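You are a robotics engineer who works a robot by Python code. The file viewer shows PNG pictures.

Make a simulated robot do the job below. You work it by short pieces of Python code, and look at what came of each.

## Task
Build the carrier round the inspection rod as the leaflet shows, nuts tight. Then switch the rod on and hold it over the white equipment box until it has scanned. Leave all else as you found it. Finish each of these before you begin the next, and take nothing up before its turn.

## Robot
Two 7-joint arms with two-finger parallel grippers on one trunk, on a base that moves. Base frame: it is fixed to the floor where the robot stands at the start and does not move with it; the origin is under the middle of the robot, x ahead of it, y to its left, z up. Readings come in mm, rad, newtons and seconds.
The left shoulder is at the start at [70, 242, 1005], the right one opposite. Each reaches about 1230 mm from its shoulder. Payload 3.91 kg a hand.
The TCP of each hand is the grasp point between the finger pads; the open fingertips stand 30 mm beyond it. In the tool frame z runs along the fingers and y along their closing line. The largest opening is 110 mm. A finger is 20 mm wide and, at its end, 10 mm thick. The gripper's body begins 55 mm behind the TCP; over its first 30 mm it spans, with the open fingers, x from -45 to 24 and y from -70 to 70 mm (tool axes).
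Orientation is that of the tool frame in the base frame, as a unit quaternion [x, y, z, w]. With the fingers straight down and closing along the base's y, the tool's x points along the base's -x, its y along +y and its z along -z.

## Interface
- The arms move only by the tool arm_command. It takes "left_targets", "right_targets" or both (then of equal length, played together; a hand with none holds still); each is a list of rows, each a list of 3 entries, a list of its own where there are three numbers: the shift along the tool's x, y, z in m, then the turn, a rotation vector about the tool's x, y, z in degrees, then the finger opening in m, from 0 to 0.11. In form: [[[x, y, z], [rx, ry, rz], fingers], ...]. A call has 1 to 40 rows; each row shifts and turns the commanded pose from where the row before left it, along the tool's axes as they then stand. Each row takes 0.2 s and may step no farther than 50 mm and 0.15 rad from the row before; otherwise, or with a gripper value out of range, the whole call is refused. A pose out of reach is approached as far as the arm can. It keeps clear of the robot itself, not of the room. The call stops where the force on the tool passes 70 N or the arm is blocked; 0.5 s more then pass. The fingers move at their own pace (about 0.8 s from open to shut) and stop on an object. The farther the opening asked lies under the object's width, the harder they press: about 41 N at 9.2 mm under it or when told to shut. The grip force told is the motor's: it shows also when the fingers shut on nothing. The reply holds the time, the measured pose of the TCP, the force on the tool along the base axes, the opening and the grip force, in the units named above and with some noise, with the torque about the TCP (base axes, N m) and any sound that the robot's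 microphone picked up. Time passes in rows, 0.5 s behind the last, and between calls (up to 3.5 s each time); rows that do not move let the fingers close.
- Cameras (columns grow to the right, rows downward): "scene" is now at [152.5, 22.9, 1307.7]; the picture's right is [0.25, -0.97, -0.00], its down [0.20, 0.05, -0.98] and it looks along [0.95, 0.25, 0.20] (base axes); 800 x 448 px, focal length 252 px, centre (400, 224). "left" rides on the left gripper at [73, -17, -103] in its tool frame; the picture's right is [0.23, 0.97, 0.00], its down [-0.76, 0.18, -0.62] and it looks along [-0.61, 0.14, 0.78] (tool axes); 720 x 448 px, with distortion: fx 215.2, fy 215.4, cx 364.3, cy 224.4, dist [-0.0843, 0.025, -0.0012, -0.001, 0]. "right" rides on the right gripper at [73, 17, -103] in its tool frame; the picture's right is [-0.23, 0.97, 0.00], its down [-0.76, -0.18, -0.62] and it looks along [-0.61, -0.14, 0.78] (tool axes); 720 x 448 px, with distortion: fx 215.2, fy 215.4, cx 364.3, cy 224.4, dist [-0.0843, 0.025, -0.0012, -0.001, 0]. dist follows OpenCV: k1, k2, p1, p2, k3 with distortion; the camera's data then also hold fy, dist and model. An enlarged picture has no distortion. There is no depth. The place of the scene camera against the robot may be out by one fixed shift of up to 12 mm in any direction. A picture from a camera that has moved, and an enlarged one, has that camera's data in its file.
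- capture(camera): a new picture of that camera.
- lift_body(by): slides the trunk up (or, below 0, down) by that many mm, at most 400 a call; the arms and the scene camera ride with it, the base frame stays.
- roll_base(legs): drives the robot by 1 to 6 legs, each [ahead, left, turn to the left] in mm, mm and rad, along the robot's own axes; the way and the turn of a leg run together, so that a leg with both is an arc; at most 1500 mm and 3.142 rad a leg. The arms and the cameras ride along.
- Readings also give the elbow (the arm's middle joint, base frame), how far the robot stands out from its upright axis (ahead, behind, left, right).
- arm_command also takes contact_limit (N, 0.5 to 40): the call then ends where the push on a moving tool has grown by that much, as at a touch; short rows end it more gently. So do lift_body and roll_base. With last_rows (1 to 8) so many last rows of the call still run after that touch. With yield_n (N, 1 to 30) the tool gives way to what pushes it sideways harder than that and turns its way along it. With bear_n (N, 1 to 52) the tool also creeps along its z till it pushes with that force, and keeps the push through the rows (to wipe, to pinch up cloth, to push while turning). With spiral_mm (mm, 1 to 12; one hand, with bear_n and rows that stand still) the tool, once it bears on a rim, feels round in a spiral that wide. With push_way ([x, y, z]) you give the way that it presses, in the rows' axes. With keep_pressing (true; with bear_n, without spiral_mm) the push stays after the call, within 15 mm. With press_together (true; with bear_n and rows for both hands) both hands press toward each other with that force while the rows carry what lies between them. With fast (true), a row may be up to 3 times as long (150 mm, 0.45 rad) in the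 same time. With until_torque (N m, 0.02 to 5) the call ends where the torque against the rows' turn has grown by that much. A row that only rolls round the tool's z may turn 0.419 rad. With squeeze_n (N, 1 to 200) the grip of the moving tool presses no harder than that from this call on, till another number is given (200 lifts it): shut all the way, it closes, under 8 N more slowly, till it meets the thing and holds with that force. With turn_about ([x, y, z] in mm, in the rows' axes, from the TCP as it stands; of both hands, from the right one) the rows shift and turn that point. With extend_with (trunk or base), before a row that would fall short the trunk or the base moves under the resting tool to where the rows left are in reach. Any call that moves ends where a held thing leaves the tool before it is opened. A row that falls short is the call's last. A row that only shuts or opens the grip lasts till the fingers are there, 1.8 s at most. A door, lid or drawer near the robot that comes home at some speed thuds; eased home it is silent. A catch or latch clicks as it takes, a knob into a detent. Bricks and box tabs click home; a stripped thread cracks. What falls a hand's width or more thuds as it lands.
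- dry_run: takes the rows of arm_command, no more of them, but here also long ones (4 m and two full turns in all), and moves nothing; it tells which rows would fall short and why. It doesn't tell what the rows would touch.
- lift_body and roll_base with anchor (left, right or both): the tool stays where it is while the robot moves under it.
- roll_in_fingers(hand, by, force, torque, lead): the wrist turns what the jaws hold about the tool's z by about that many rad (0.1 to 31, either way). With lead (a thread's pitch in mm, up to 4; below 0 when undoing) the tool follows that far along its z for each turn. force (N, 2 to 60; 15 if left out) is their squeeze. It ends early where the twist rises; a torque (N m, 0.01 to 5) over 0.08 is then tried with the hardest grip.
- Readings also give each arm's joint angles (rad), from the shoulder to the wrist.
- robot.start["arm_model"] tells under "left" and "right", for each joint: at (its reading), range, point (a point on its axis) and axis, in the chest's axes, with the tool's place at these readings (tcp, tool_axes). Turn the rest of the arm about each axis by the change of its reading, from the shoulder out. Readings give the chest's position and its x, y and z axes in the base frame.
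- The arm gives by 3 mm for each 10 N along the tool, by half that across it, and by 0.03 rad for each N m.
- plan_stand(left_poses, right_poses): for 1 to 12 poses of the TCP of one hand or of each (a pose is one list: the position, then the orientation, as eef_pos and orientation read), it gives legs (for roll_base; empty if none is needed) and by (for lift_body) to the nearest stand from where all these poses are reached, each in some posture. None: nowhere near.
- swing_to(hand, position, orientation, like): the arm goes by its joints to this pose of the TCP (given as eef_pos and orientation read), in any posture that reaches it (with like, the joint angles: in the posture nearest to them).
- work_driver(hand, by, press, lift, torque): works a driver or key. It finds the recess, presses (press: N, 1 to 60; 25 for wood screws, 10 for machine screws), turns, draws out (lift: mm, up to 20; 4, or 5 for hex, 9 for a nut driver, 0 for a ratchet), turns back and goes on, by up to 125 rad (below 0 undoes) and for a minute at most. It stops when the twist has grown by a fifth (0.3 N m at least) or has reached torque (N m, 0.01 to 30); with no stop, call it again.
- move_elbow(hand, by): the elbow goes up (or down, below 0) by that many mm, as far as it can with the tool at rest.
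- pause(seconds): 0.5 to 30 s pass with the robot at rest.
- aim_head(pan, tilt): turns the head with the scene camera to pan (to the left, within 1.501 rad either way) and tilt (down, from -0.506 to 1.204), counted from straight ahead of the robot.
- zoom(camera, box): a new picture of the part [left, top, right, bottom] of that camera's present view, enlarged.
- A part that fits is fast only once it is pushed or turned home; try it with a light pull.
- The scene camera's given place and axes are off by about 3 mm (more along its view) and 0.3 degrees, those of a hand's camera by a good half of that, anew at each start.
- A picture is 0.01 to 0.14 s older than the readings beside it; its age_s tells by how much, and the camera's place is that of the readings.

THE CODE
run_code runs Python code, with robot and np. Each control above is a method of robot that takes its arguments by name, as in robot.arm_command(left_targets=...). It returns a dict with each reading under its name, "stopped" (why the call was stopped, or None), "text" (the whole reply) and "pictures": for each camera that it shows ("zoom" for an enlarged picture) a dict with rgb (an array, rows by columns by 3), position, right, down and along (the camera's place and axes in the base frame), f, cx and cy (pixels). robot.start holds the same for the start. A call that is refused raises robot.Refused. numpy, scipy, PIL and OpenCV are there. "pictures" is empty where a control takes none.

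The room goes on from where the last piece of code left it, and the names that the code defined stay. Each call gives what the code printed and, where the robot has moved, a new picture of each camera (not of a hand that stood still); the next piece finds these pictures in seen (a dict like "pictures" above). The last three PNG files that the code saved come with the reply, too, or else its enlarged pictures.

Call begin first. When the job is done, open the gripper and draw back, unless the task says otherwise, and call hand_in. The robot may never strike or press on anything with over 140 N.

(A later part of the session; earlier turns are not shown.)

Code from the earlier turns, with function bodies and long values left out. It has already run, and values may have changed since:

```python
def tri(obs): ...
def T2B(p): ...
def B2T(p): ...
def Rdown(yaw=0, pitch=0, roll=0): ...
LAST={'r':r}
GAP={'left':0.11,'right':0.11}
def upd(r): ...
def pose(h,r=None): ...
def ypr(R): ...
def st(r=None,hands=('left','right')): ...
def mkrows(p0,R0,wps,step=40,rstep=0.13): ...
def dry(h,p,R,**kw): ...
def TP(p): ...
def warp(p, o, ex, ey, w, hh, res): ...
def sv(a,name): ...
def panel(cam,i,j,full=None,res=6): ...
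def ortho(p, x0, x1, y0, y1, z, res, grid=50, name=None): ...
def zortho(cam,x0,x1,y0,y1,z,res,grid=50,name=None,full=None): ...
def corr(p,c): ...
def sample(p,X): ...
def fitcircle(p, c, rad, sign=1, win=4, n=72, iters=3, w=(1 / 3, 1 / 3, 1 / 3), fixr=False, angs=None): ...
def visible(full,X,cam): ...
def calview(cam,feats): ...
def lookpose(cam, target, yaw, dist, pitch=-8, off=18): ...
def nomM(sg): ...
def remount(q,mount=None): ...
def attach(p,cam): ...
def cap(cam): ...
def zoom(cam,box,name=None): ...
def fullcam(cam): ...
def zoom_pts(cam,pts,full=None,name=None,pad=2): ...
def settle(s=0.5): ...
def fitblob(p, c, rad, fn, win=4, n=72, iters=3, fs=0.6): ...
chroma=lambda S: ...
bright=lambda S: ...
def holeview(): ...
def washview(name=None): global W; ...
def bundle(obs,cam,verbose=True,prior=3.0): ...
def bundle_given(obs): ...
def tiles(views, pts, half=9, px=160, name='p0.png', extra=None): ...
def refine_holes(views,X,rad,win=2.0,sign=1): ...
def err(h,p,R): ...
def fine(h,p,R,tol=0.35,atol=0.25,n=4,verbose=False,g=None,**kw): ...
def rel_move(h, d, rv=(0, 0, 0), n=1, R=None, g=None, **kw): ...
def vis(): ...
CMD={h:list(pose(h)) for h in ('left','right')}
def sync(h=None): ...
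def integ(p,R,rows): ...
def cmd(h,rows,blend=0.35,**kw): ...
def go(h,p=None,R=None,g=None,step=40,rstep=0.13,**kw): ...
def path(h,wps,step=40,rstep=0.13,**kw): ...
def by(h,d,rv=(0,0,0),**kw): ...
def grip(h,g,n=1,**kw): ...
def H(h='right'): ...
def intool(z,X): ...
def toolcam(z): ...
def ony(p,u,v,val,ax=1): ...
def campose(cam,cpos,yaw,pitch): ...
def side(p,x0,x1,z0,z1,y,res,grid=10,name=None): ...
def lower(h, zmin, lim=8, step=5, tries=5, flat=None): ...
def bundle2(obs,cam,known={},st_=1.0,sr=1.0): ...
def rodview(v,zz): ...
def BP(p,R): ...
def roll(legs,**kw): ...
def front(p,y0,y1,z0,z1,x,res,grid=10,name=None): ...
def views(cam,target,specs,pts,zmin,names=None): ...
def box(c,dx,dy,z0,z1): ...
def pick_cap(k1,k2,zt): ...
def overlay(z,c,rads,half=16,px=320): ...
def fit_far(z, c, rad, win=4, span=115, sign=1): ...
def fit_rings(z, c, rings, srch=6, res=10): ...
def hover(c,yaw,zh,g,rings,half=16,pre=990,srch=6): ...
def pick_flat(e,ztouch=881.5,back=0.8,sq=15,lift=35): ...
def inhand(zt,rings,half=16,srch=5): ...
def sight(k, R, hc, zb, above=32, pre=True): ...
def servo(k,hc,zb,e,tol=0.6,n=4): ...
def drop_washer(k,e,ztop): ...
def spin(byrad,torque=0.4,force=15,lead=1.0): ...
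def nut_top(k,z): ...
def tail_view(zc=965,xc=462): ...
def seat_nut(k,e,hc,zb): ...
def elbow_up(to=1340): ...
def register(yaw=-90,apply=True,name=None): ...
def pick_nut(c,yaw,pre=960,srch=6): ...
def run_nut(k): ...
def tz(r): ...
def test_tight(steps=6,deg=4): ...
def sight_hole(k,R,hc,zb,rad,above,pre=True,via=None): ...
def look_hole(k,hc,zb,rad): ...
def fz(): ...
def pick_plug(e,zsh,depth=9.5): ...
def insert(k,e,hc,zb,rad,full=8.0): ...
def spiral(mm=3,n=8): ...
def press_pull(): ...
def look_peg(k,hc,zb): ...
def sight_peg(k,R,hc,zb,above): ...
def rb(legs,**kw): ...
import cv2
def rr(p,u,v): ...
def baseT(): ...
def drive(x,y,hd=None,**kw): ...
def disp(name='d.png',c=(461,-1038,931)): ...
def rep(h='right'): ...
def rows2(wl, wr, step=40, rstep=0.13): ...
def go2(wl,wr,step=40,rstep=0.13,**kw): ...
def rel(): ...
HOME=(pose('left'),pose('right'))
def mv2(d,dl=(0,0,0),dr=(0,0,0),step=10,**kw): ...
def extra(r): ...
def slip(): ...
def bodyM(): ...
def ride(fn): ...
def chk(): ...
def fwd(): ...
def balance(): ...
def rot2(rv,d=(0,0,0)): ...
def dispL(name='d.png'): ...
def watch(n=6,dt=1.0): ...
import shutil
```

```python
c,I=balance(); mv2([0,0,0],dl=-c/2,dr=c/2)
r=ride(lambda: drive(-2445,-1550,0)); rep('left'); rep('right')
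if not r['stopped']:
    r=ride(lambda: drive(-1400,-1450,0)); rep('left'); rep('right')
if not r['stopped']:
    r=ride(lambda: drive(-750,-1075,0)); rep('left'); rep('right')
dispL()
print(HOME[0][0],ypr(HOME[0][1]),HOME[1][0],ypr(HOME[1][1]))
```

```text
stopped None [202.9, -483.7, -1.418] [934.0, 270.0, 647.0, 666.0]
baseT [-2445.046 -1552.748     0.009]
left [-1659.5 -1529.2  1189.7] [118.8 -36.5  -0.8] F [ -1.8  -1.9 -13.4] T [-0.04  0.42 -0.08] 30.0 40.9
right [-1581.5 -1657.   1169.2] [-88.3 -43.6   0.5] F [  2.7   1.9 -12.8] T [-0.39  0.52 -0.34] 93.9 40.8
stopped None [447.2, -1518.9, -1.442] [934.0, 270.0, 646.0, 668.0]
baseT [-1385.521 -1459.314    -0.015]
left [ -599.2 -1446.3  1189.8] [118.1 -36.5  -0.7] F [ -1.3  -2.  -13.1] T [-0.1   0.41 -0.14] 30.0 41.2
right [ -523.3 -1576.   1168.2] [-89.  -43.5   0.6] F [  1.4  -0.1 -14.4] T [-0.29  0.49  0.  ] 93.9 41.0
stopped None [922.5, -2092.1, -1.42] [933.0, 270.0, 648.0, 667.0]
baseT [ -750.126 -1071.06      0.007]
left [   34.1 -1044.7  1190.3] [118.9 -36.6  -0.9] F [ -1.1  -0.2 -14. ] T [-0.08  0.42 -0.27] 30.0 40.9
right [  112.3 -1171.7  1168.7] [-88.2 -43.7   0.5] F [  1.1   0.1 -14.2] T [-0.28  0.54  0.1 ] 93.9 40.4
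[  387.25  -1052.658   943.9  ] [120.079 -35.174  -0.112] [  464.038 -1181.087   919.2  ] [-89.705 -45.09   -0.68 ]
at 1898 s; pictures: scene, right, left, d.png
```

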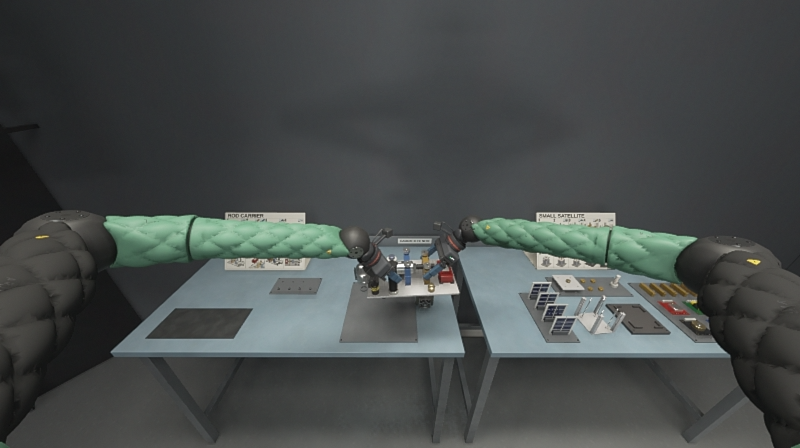

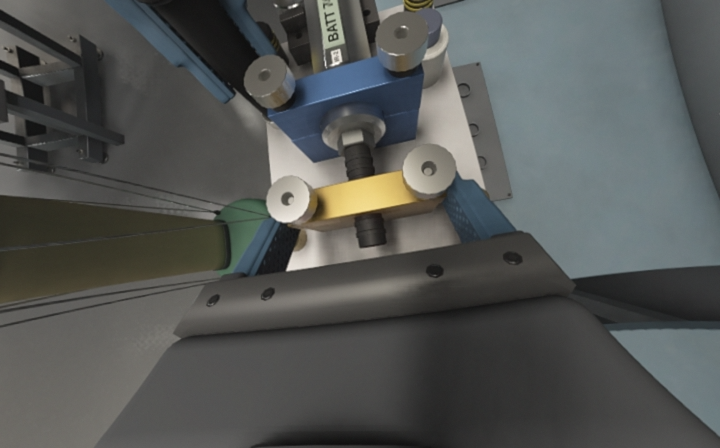

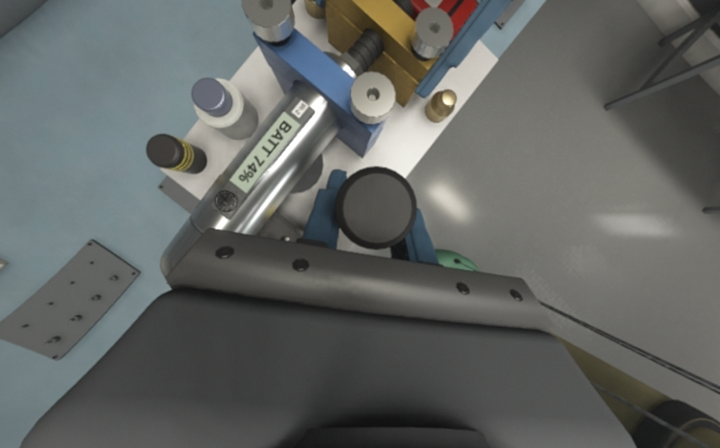

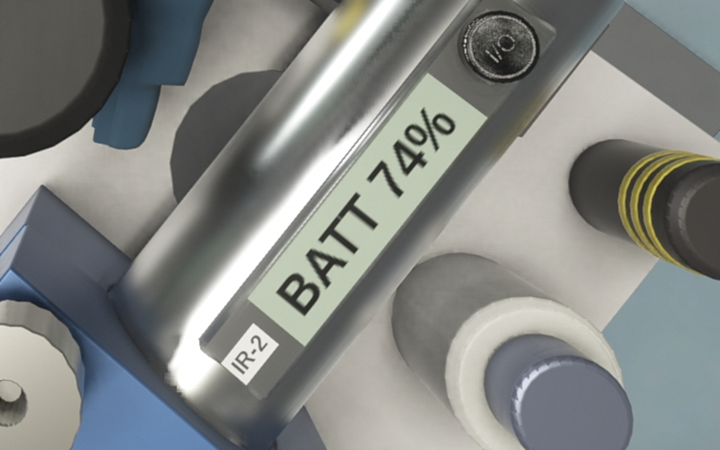

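```python
r=ride(lambda: drive(-420,-1079,0)); rep('left'); rep('right')
pr=pose('right')[0]; d=np.array([463.5-pr[0],-1180.5-pr[1],0]); print(d)
c,I=balance(); mv2(d,dl=-c/2,dr=c/2,step=8); settle(0.5)
r=ride(lambda: robot.lift_body(by=-215)); extra(r); print(r['stopped']); settle(0.5); rep('left'); rep('right'); rel()
robot.aim_head(pan=0,tilt=0.55)
full=cap('scene'); zs=zoom_pts('scene',box([440,-1110],110,200,851,1060),full=full,name='g3s.png')
```

```text
stopped None [960.9, -2432.0, -1.428] [933.0, 270.0, 646.0, 668.0]
baseT [ -408.232 -1081.765    -0.001]
left [  373.8 -1060.6  1189.2] [118.5 -36.4  -0.9] F [  0.7   0.2 -14.2] T [-0.1   0.36 -0.05] 30.0 41.1
right [  449.7 -1188.7  1166.8] [-88.5 -43.7   0.6] F [  1.    0.4 -14. ] T [-0.33  0.5  -0.02] 93.9 40.3
[13.803  8.211  0.   ]
None
left [  384.3 -1053.    973.1] [118.6 -36.6  -0.7] F [ -1.7   0.6 -12.8] T [-0.17  0.41 -0.24] 30.0 40.4
right [  462.6 -1180.    952.5] [-88.4 -43.7   0.7] F [  1.7  -1.1 -14.4] T [-0.23  0.47  0.14] 93.9 40.4
L [  384.3 -1053.    973.1] [118.6 -36.6  -0.7] R-L [  78.3 -126.9  -20.6] [-88.4 -43.7   0.7] qL [ 1.57  0.7  -1.82  1.87 -1.79  0.7   0.2 ] qR [ 1.47  0.7  -1.73  1.52 -0.97  0.85 -1.09] elb [  97. -517. 1258.] [   92. -1645.  1217.]
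at 1910 s; pictures: scene, right, left, g3s.png
```

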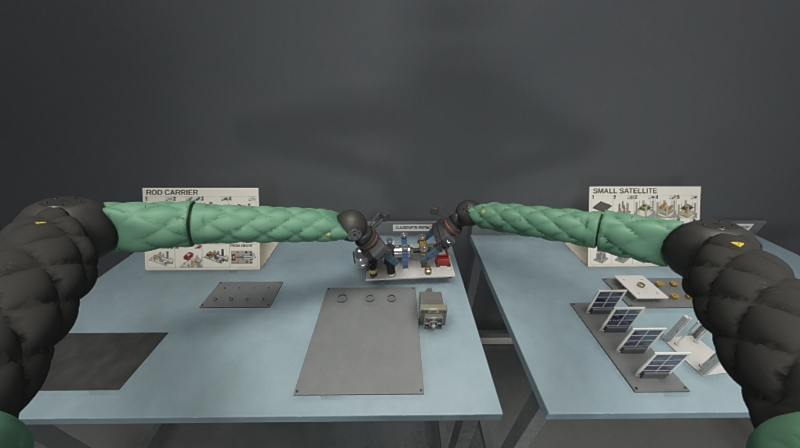

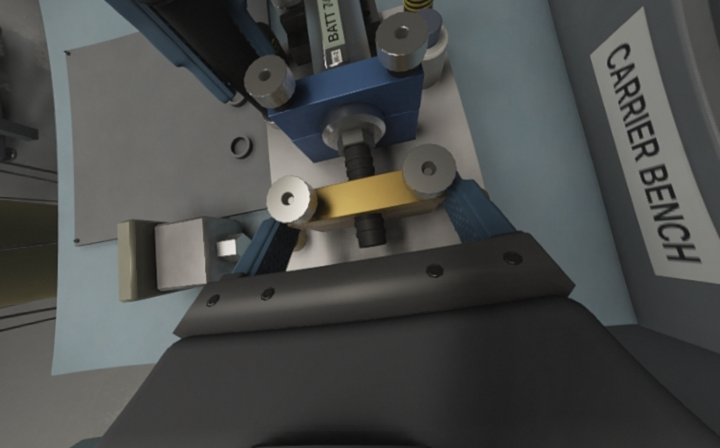

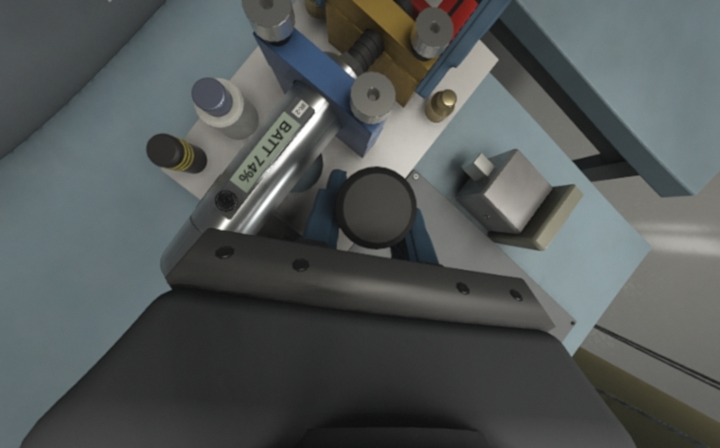

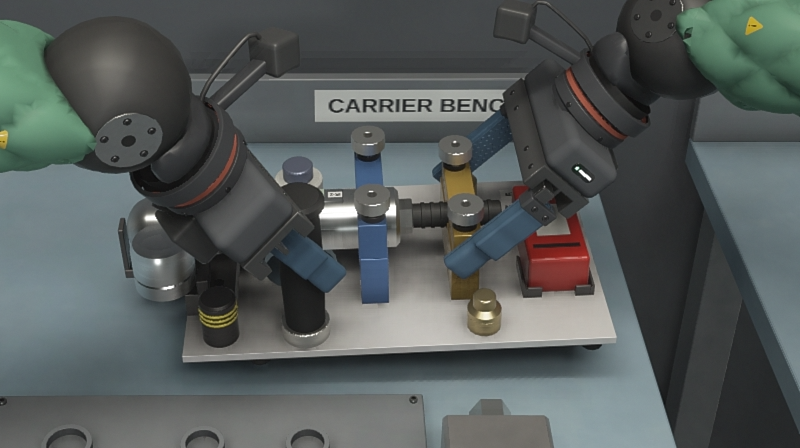

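```python
rot2([1.5,1.0,0],d=(1.5,0,-20)); settle(0.5); rep('left'); rep('right')
for i in range(10):
    mv2([0,0,-3],step=1.5); settle(0.5); Fl,_=rep('left'); Fr,_=rep('right')
    if (Fl+Fr)[2]>-3: break
```

```text
left [  384.7 -1053.5   954.8] [118.3 -34.7  -0.5] F [ -1.6   1.2 -12.6] T [-0.36  0.56 -0.47] 30.0 40.6
right [  462.  -1181.5   931.1] [-89.7 -45.2  -0.7] F [  1.6  -1.5 -14.9] T [-0.05  0.25  0.35] 93.9 41.2
left [  385.1 -1051.9   951.6] [118.5 -34.9  -0.6] F [ -1.9   1.1 -11.9] T [-0.44  0.6  -0.45] 30.0 41.3
right [  462.1 -1181.8   925.4] [-89.7 -45.2  -0.7] F [  1.6  -1.  -15. ] T [-0.09  0.23  0.32] 93.9 41.0
left [  386.5 -1055.    948.8] [118.5 -34.8  -0.6] F [ -2.9   2.2 -12. ] T [-0.21  0.4   0.02] 30.0 41.3
right [  460.9 -1182.8   924. ] [-89.8 -45.2  -0.7] F [  2.8  -2.5 -15. ] T [-0.37  0.43 -0.21] 93.9 40.6
left [  385.4 -1054.4   946.8] [118.1 -34.8  -1. ] F [-3.2  1.3 -9.8] T [-0.2   0.37 -0.51] 30.0 41.1
right [  461.6 -1183.8   921.8] [-89.3 -45.6  -0.1] F [  2.8  -1.1 -13.6] T [0.02 0.15 0.4 ] 93.9 40.6
left [  385.1 -1055.    945.8] [118.  -34.8  -1.1] F [-3.1 -0.5 -4.8] T [-0.01  0.03 -0.04] 29.8 40.8
right [  460.2 -1183.4   918.9] [-89.2 -45.8   0.1] F [  3.1  -1.8 -10.6] T [ 0.04  0.14 -0.27] 93.9 41.1
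left [  385.  -1055.    945.8] [118.2 -35.   -1.1] F [-1.2 -1.   2.3] T [ 0.02 -0.05  0.11] 29.8 41.0
right [  460.2 -1183.4   918.9] [-89.2 -45.8   0.2] F [ 3.2 -2.  -1.5] T [0.04 0.76 0.97] 93.6 40.6
at 1918 s; pictures: scene, right, left
```

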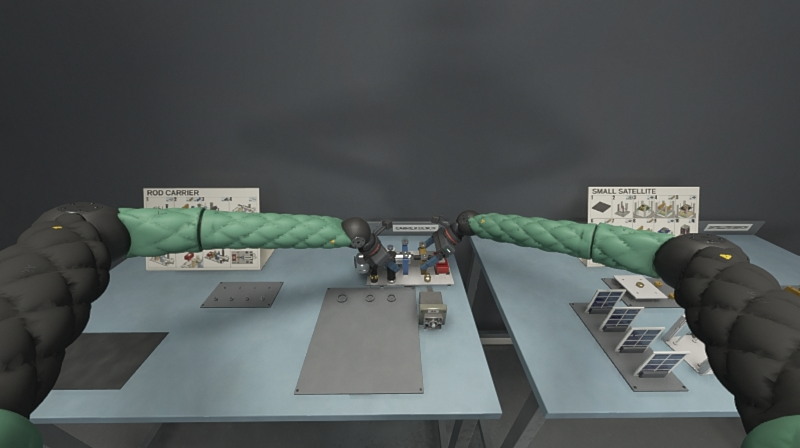

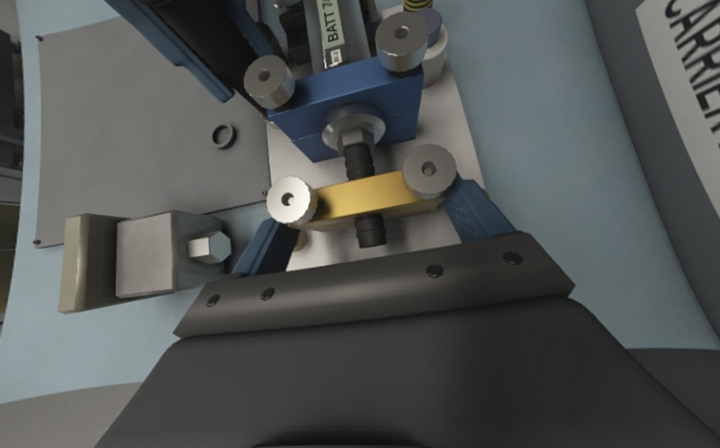

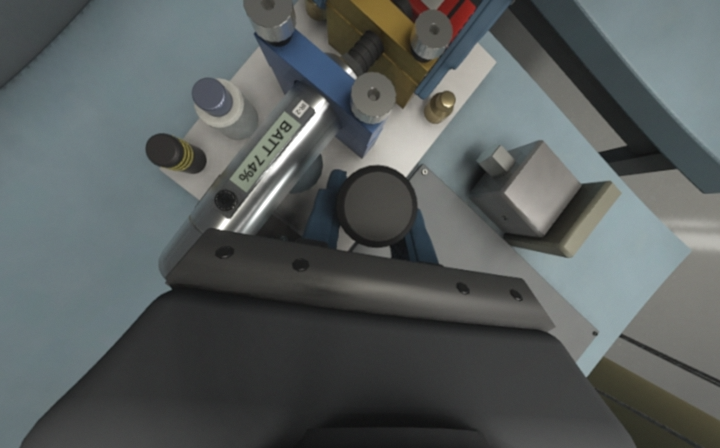

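```python
r=robot.arm_command(left_targets=[[[0,0,0],[0,0,0],0.046]]*2,right_targets=[[[0,0,0],[0,0,0],0.105]]*2); LAST['r']=r; extra(r)
GAP['left']=0.046; GAP['right']=0.105
settle(0.6); rep('left'); rep('right'); sync()
(pl,Rl),(pr,Rr_)=CMD['left'],CMD['right']
r=go2([(pl-80*Rl[:,2],Rl,0.046)],[(pr-80*Rr_[:,2],Rr_,0.105)],step=6,contact_limit=6); rep('left'); rep('right')
if not r['stopped']:
    go2([(pl-80*Rl[:,2]+np.array([-60,130,120]),Rl,0.11)],[(pr-80*Rr_[:,2]+np.array([-60,-40,120]),Rr_,0.11)],step=20)
settle(0.5); st()
full=cap('scene'); zs=zoom_pts('scene',box([440,-1100],110,190,851,990),full=full,name='fin1.png')
z=zoom_pts('right',box([461,-1110],100,170,865,960),name='fin2.png')
z=zoom_pts('left',box([461,-1110],100,170,865,960),name='fin3.png')
```

```text
left [  382.3 -1054.7   946.7] [118.2 -35.   -1.4] F [0.2 0.2 0.4] T [0.01 0.01 0.02] 46.0 0.0
right [  460.3 -1182.6   920.1] [-89.3 -45.9   0.2] F [-0.1 -0.4  0. ] T [ 0.05 -0.04 -0.01] 104.7 0.1
left [  363.2 -1016.1  1005.4] [118.5 -34.7  -0.7] F [-0.8 -0.6 -0.1] T [-0.01  0.   -0.02] 46.0 0.1
right [  460.2 -1238.5   972.9] [-90.  -45.4  -0.8] F [-0.6 -0.2 -0.3] T [-0.   -0.01  0.  ] 104.7 0.1
t 1929.0 stopped: None baseT [ -408.2 -1081.8] -0.001 trunk [-712.0, 228.0]
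  left [ 304.4 -883.4 1125.5] ypr [118.7 -34.7  -0.7] F [1.  0.5 0. ] T [0. 0. 0.] gap 110.1 g 0.0 q [ 1.76  1.06 -1.74  2.1  -1.49  0.91 -0.04]
  right [  402.8 -1278.1  1094.3] ypr [-89.4 -45.2  -0.8] F [-0.5 -0.2  0.5] T [0.03 0.01 0.01] gap 109.8 g 0.1 q [ 1.6   0.93 -1.66  1.7  -0.9   1.01 -1.04]
at 1929 s; pictures: scene, right, left, fin1.png, fin2.png, fin3.png
```

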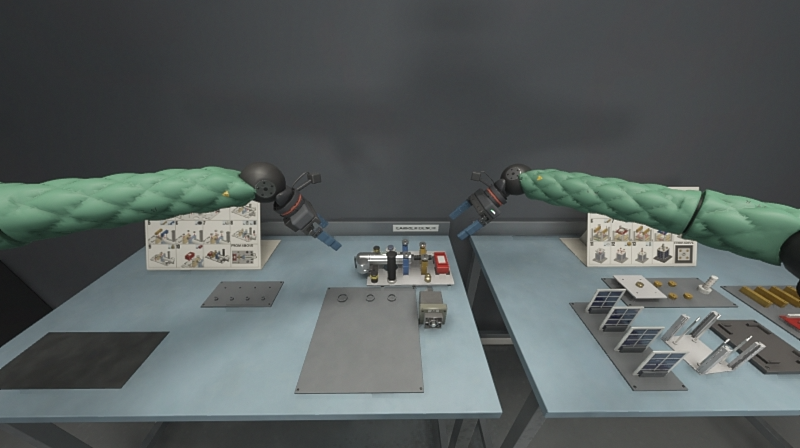

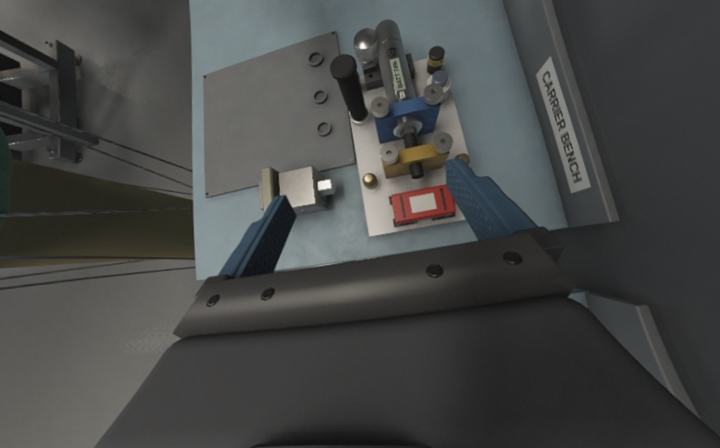

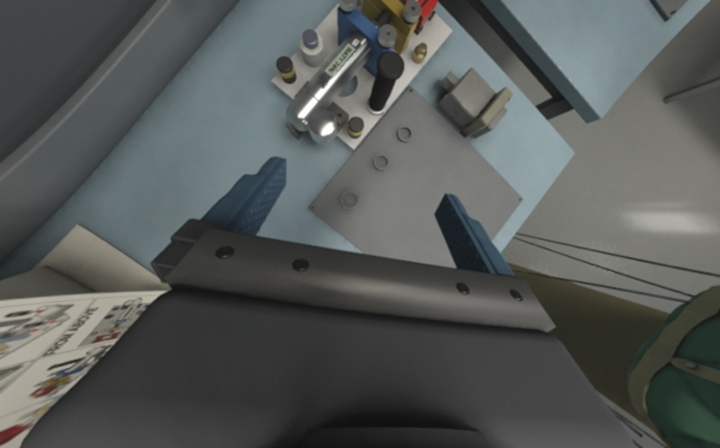

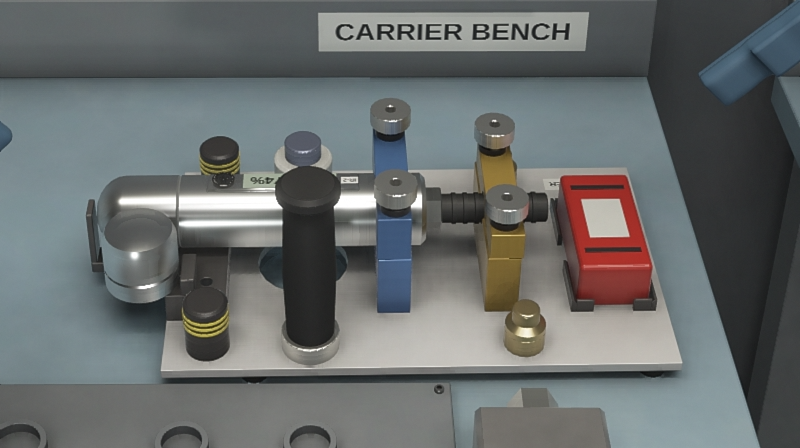

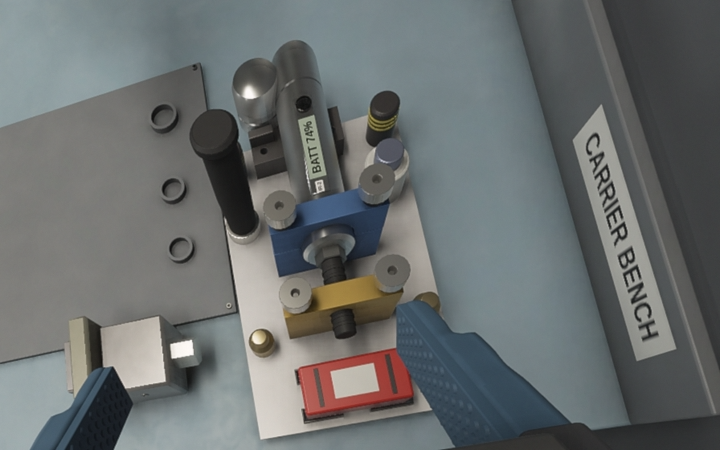

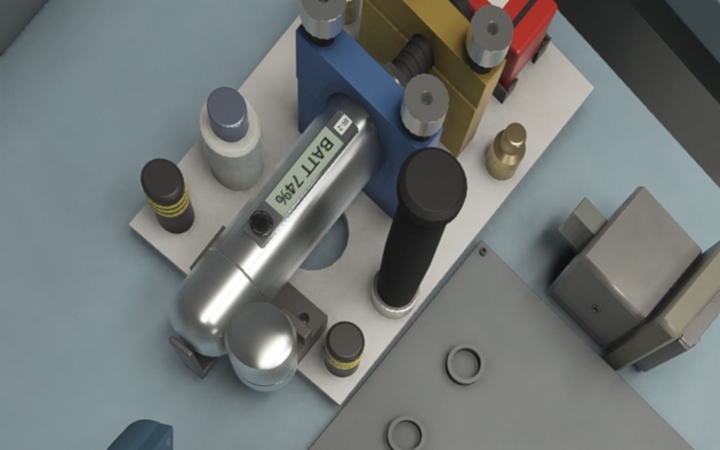

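```python
r=robot.lift_body(by=80); LAST['r']=r; extra(r); sync()
drive(-800,-1082,0); settle(0.5); st()
robot.aim_head(pan=0,tilt=0.5)
full=cap('scene'); zs=zoom_pts('scene',box([440,-1100],110,190,851,990),full=full,name='fin1.png')
```

```text
stopped None [908.8, -2038.6, -1.425] [892.0, 270.0, 783.0, 739.0]
baseT [ -805.037 -1076.952     0.002]
t 1933.7 stopped: None baseT [ -804.7 -1077. ] 0.002 trunk [-790.0, 150.0]
  left [ -91.1 -880.1 1206. ] ypr [118.8 -34.6  -0.8] F [ 0.3 -0.   0.1] T [-0.05 -0.01  0.01] gap 110.1 g 0.2 q [ 1.75  1.06 -1.74  2.1  -1.49  0.91 -0.04]
  right [    9.9 -1274.3  1173.7] ypr [-89.3 -45.4  -0.9] F [ 0.3 -0.7  0.8] T [-0.03  0.02 -0.01] gap 109.8 g 0.1 q [ 1.6   0.92 -1.66  1.7  -0.9   1.   -1.04]
at 1935 s; pictures: scene, right, left, fin1.png
```

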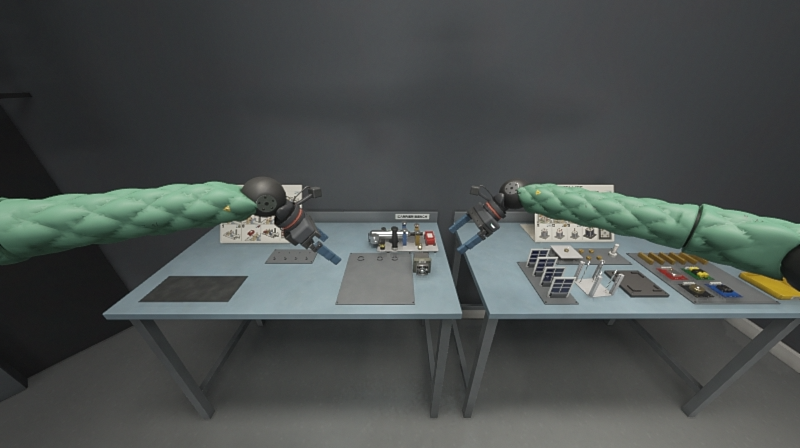

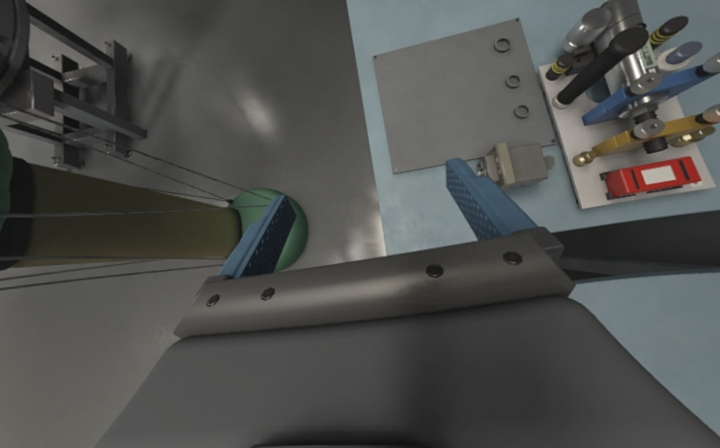

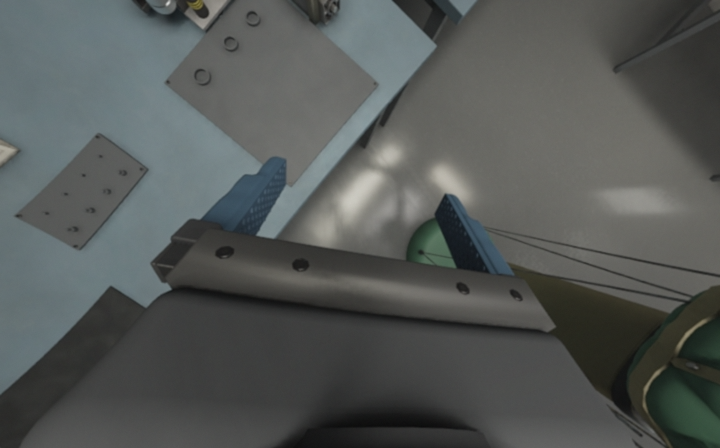

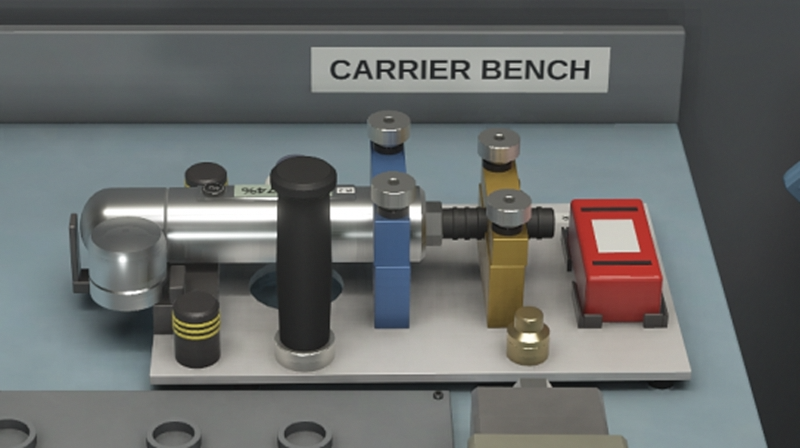

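Request:
hand_in()

```text
Handed in.
```

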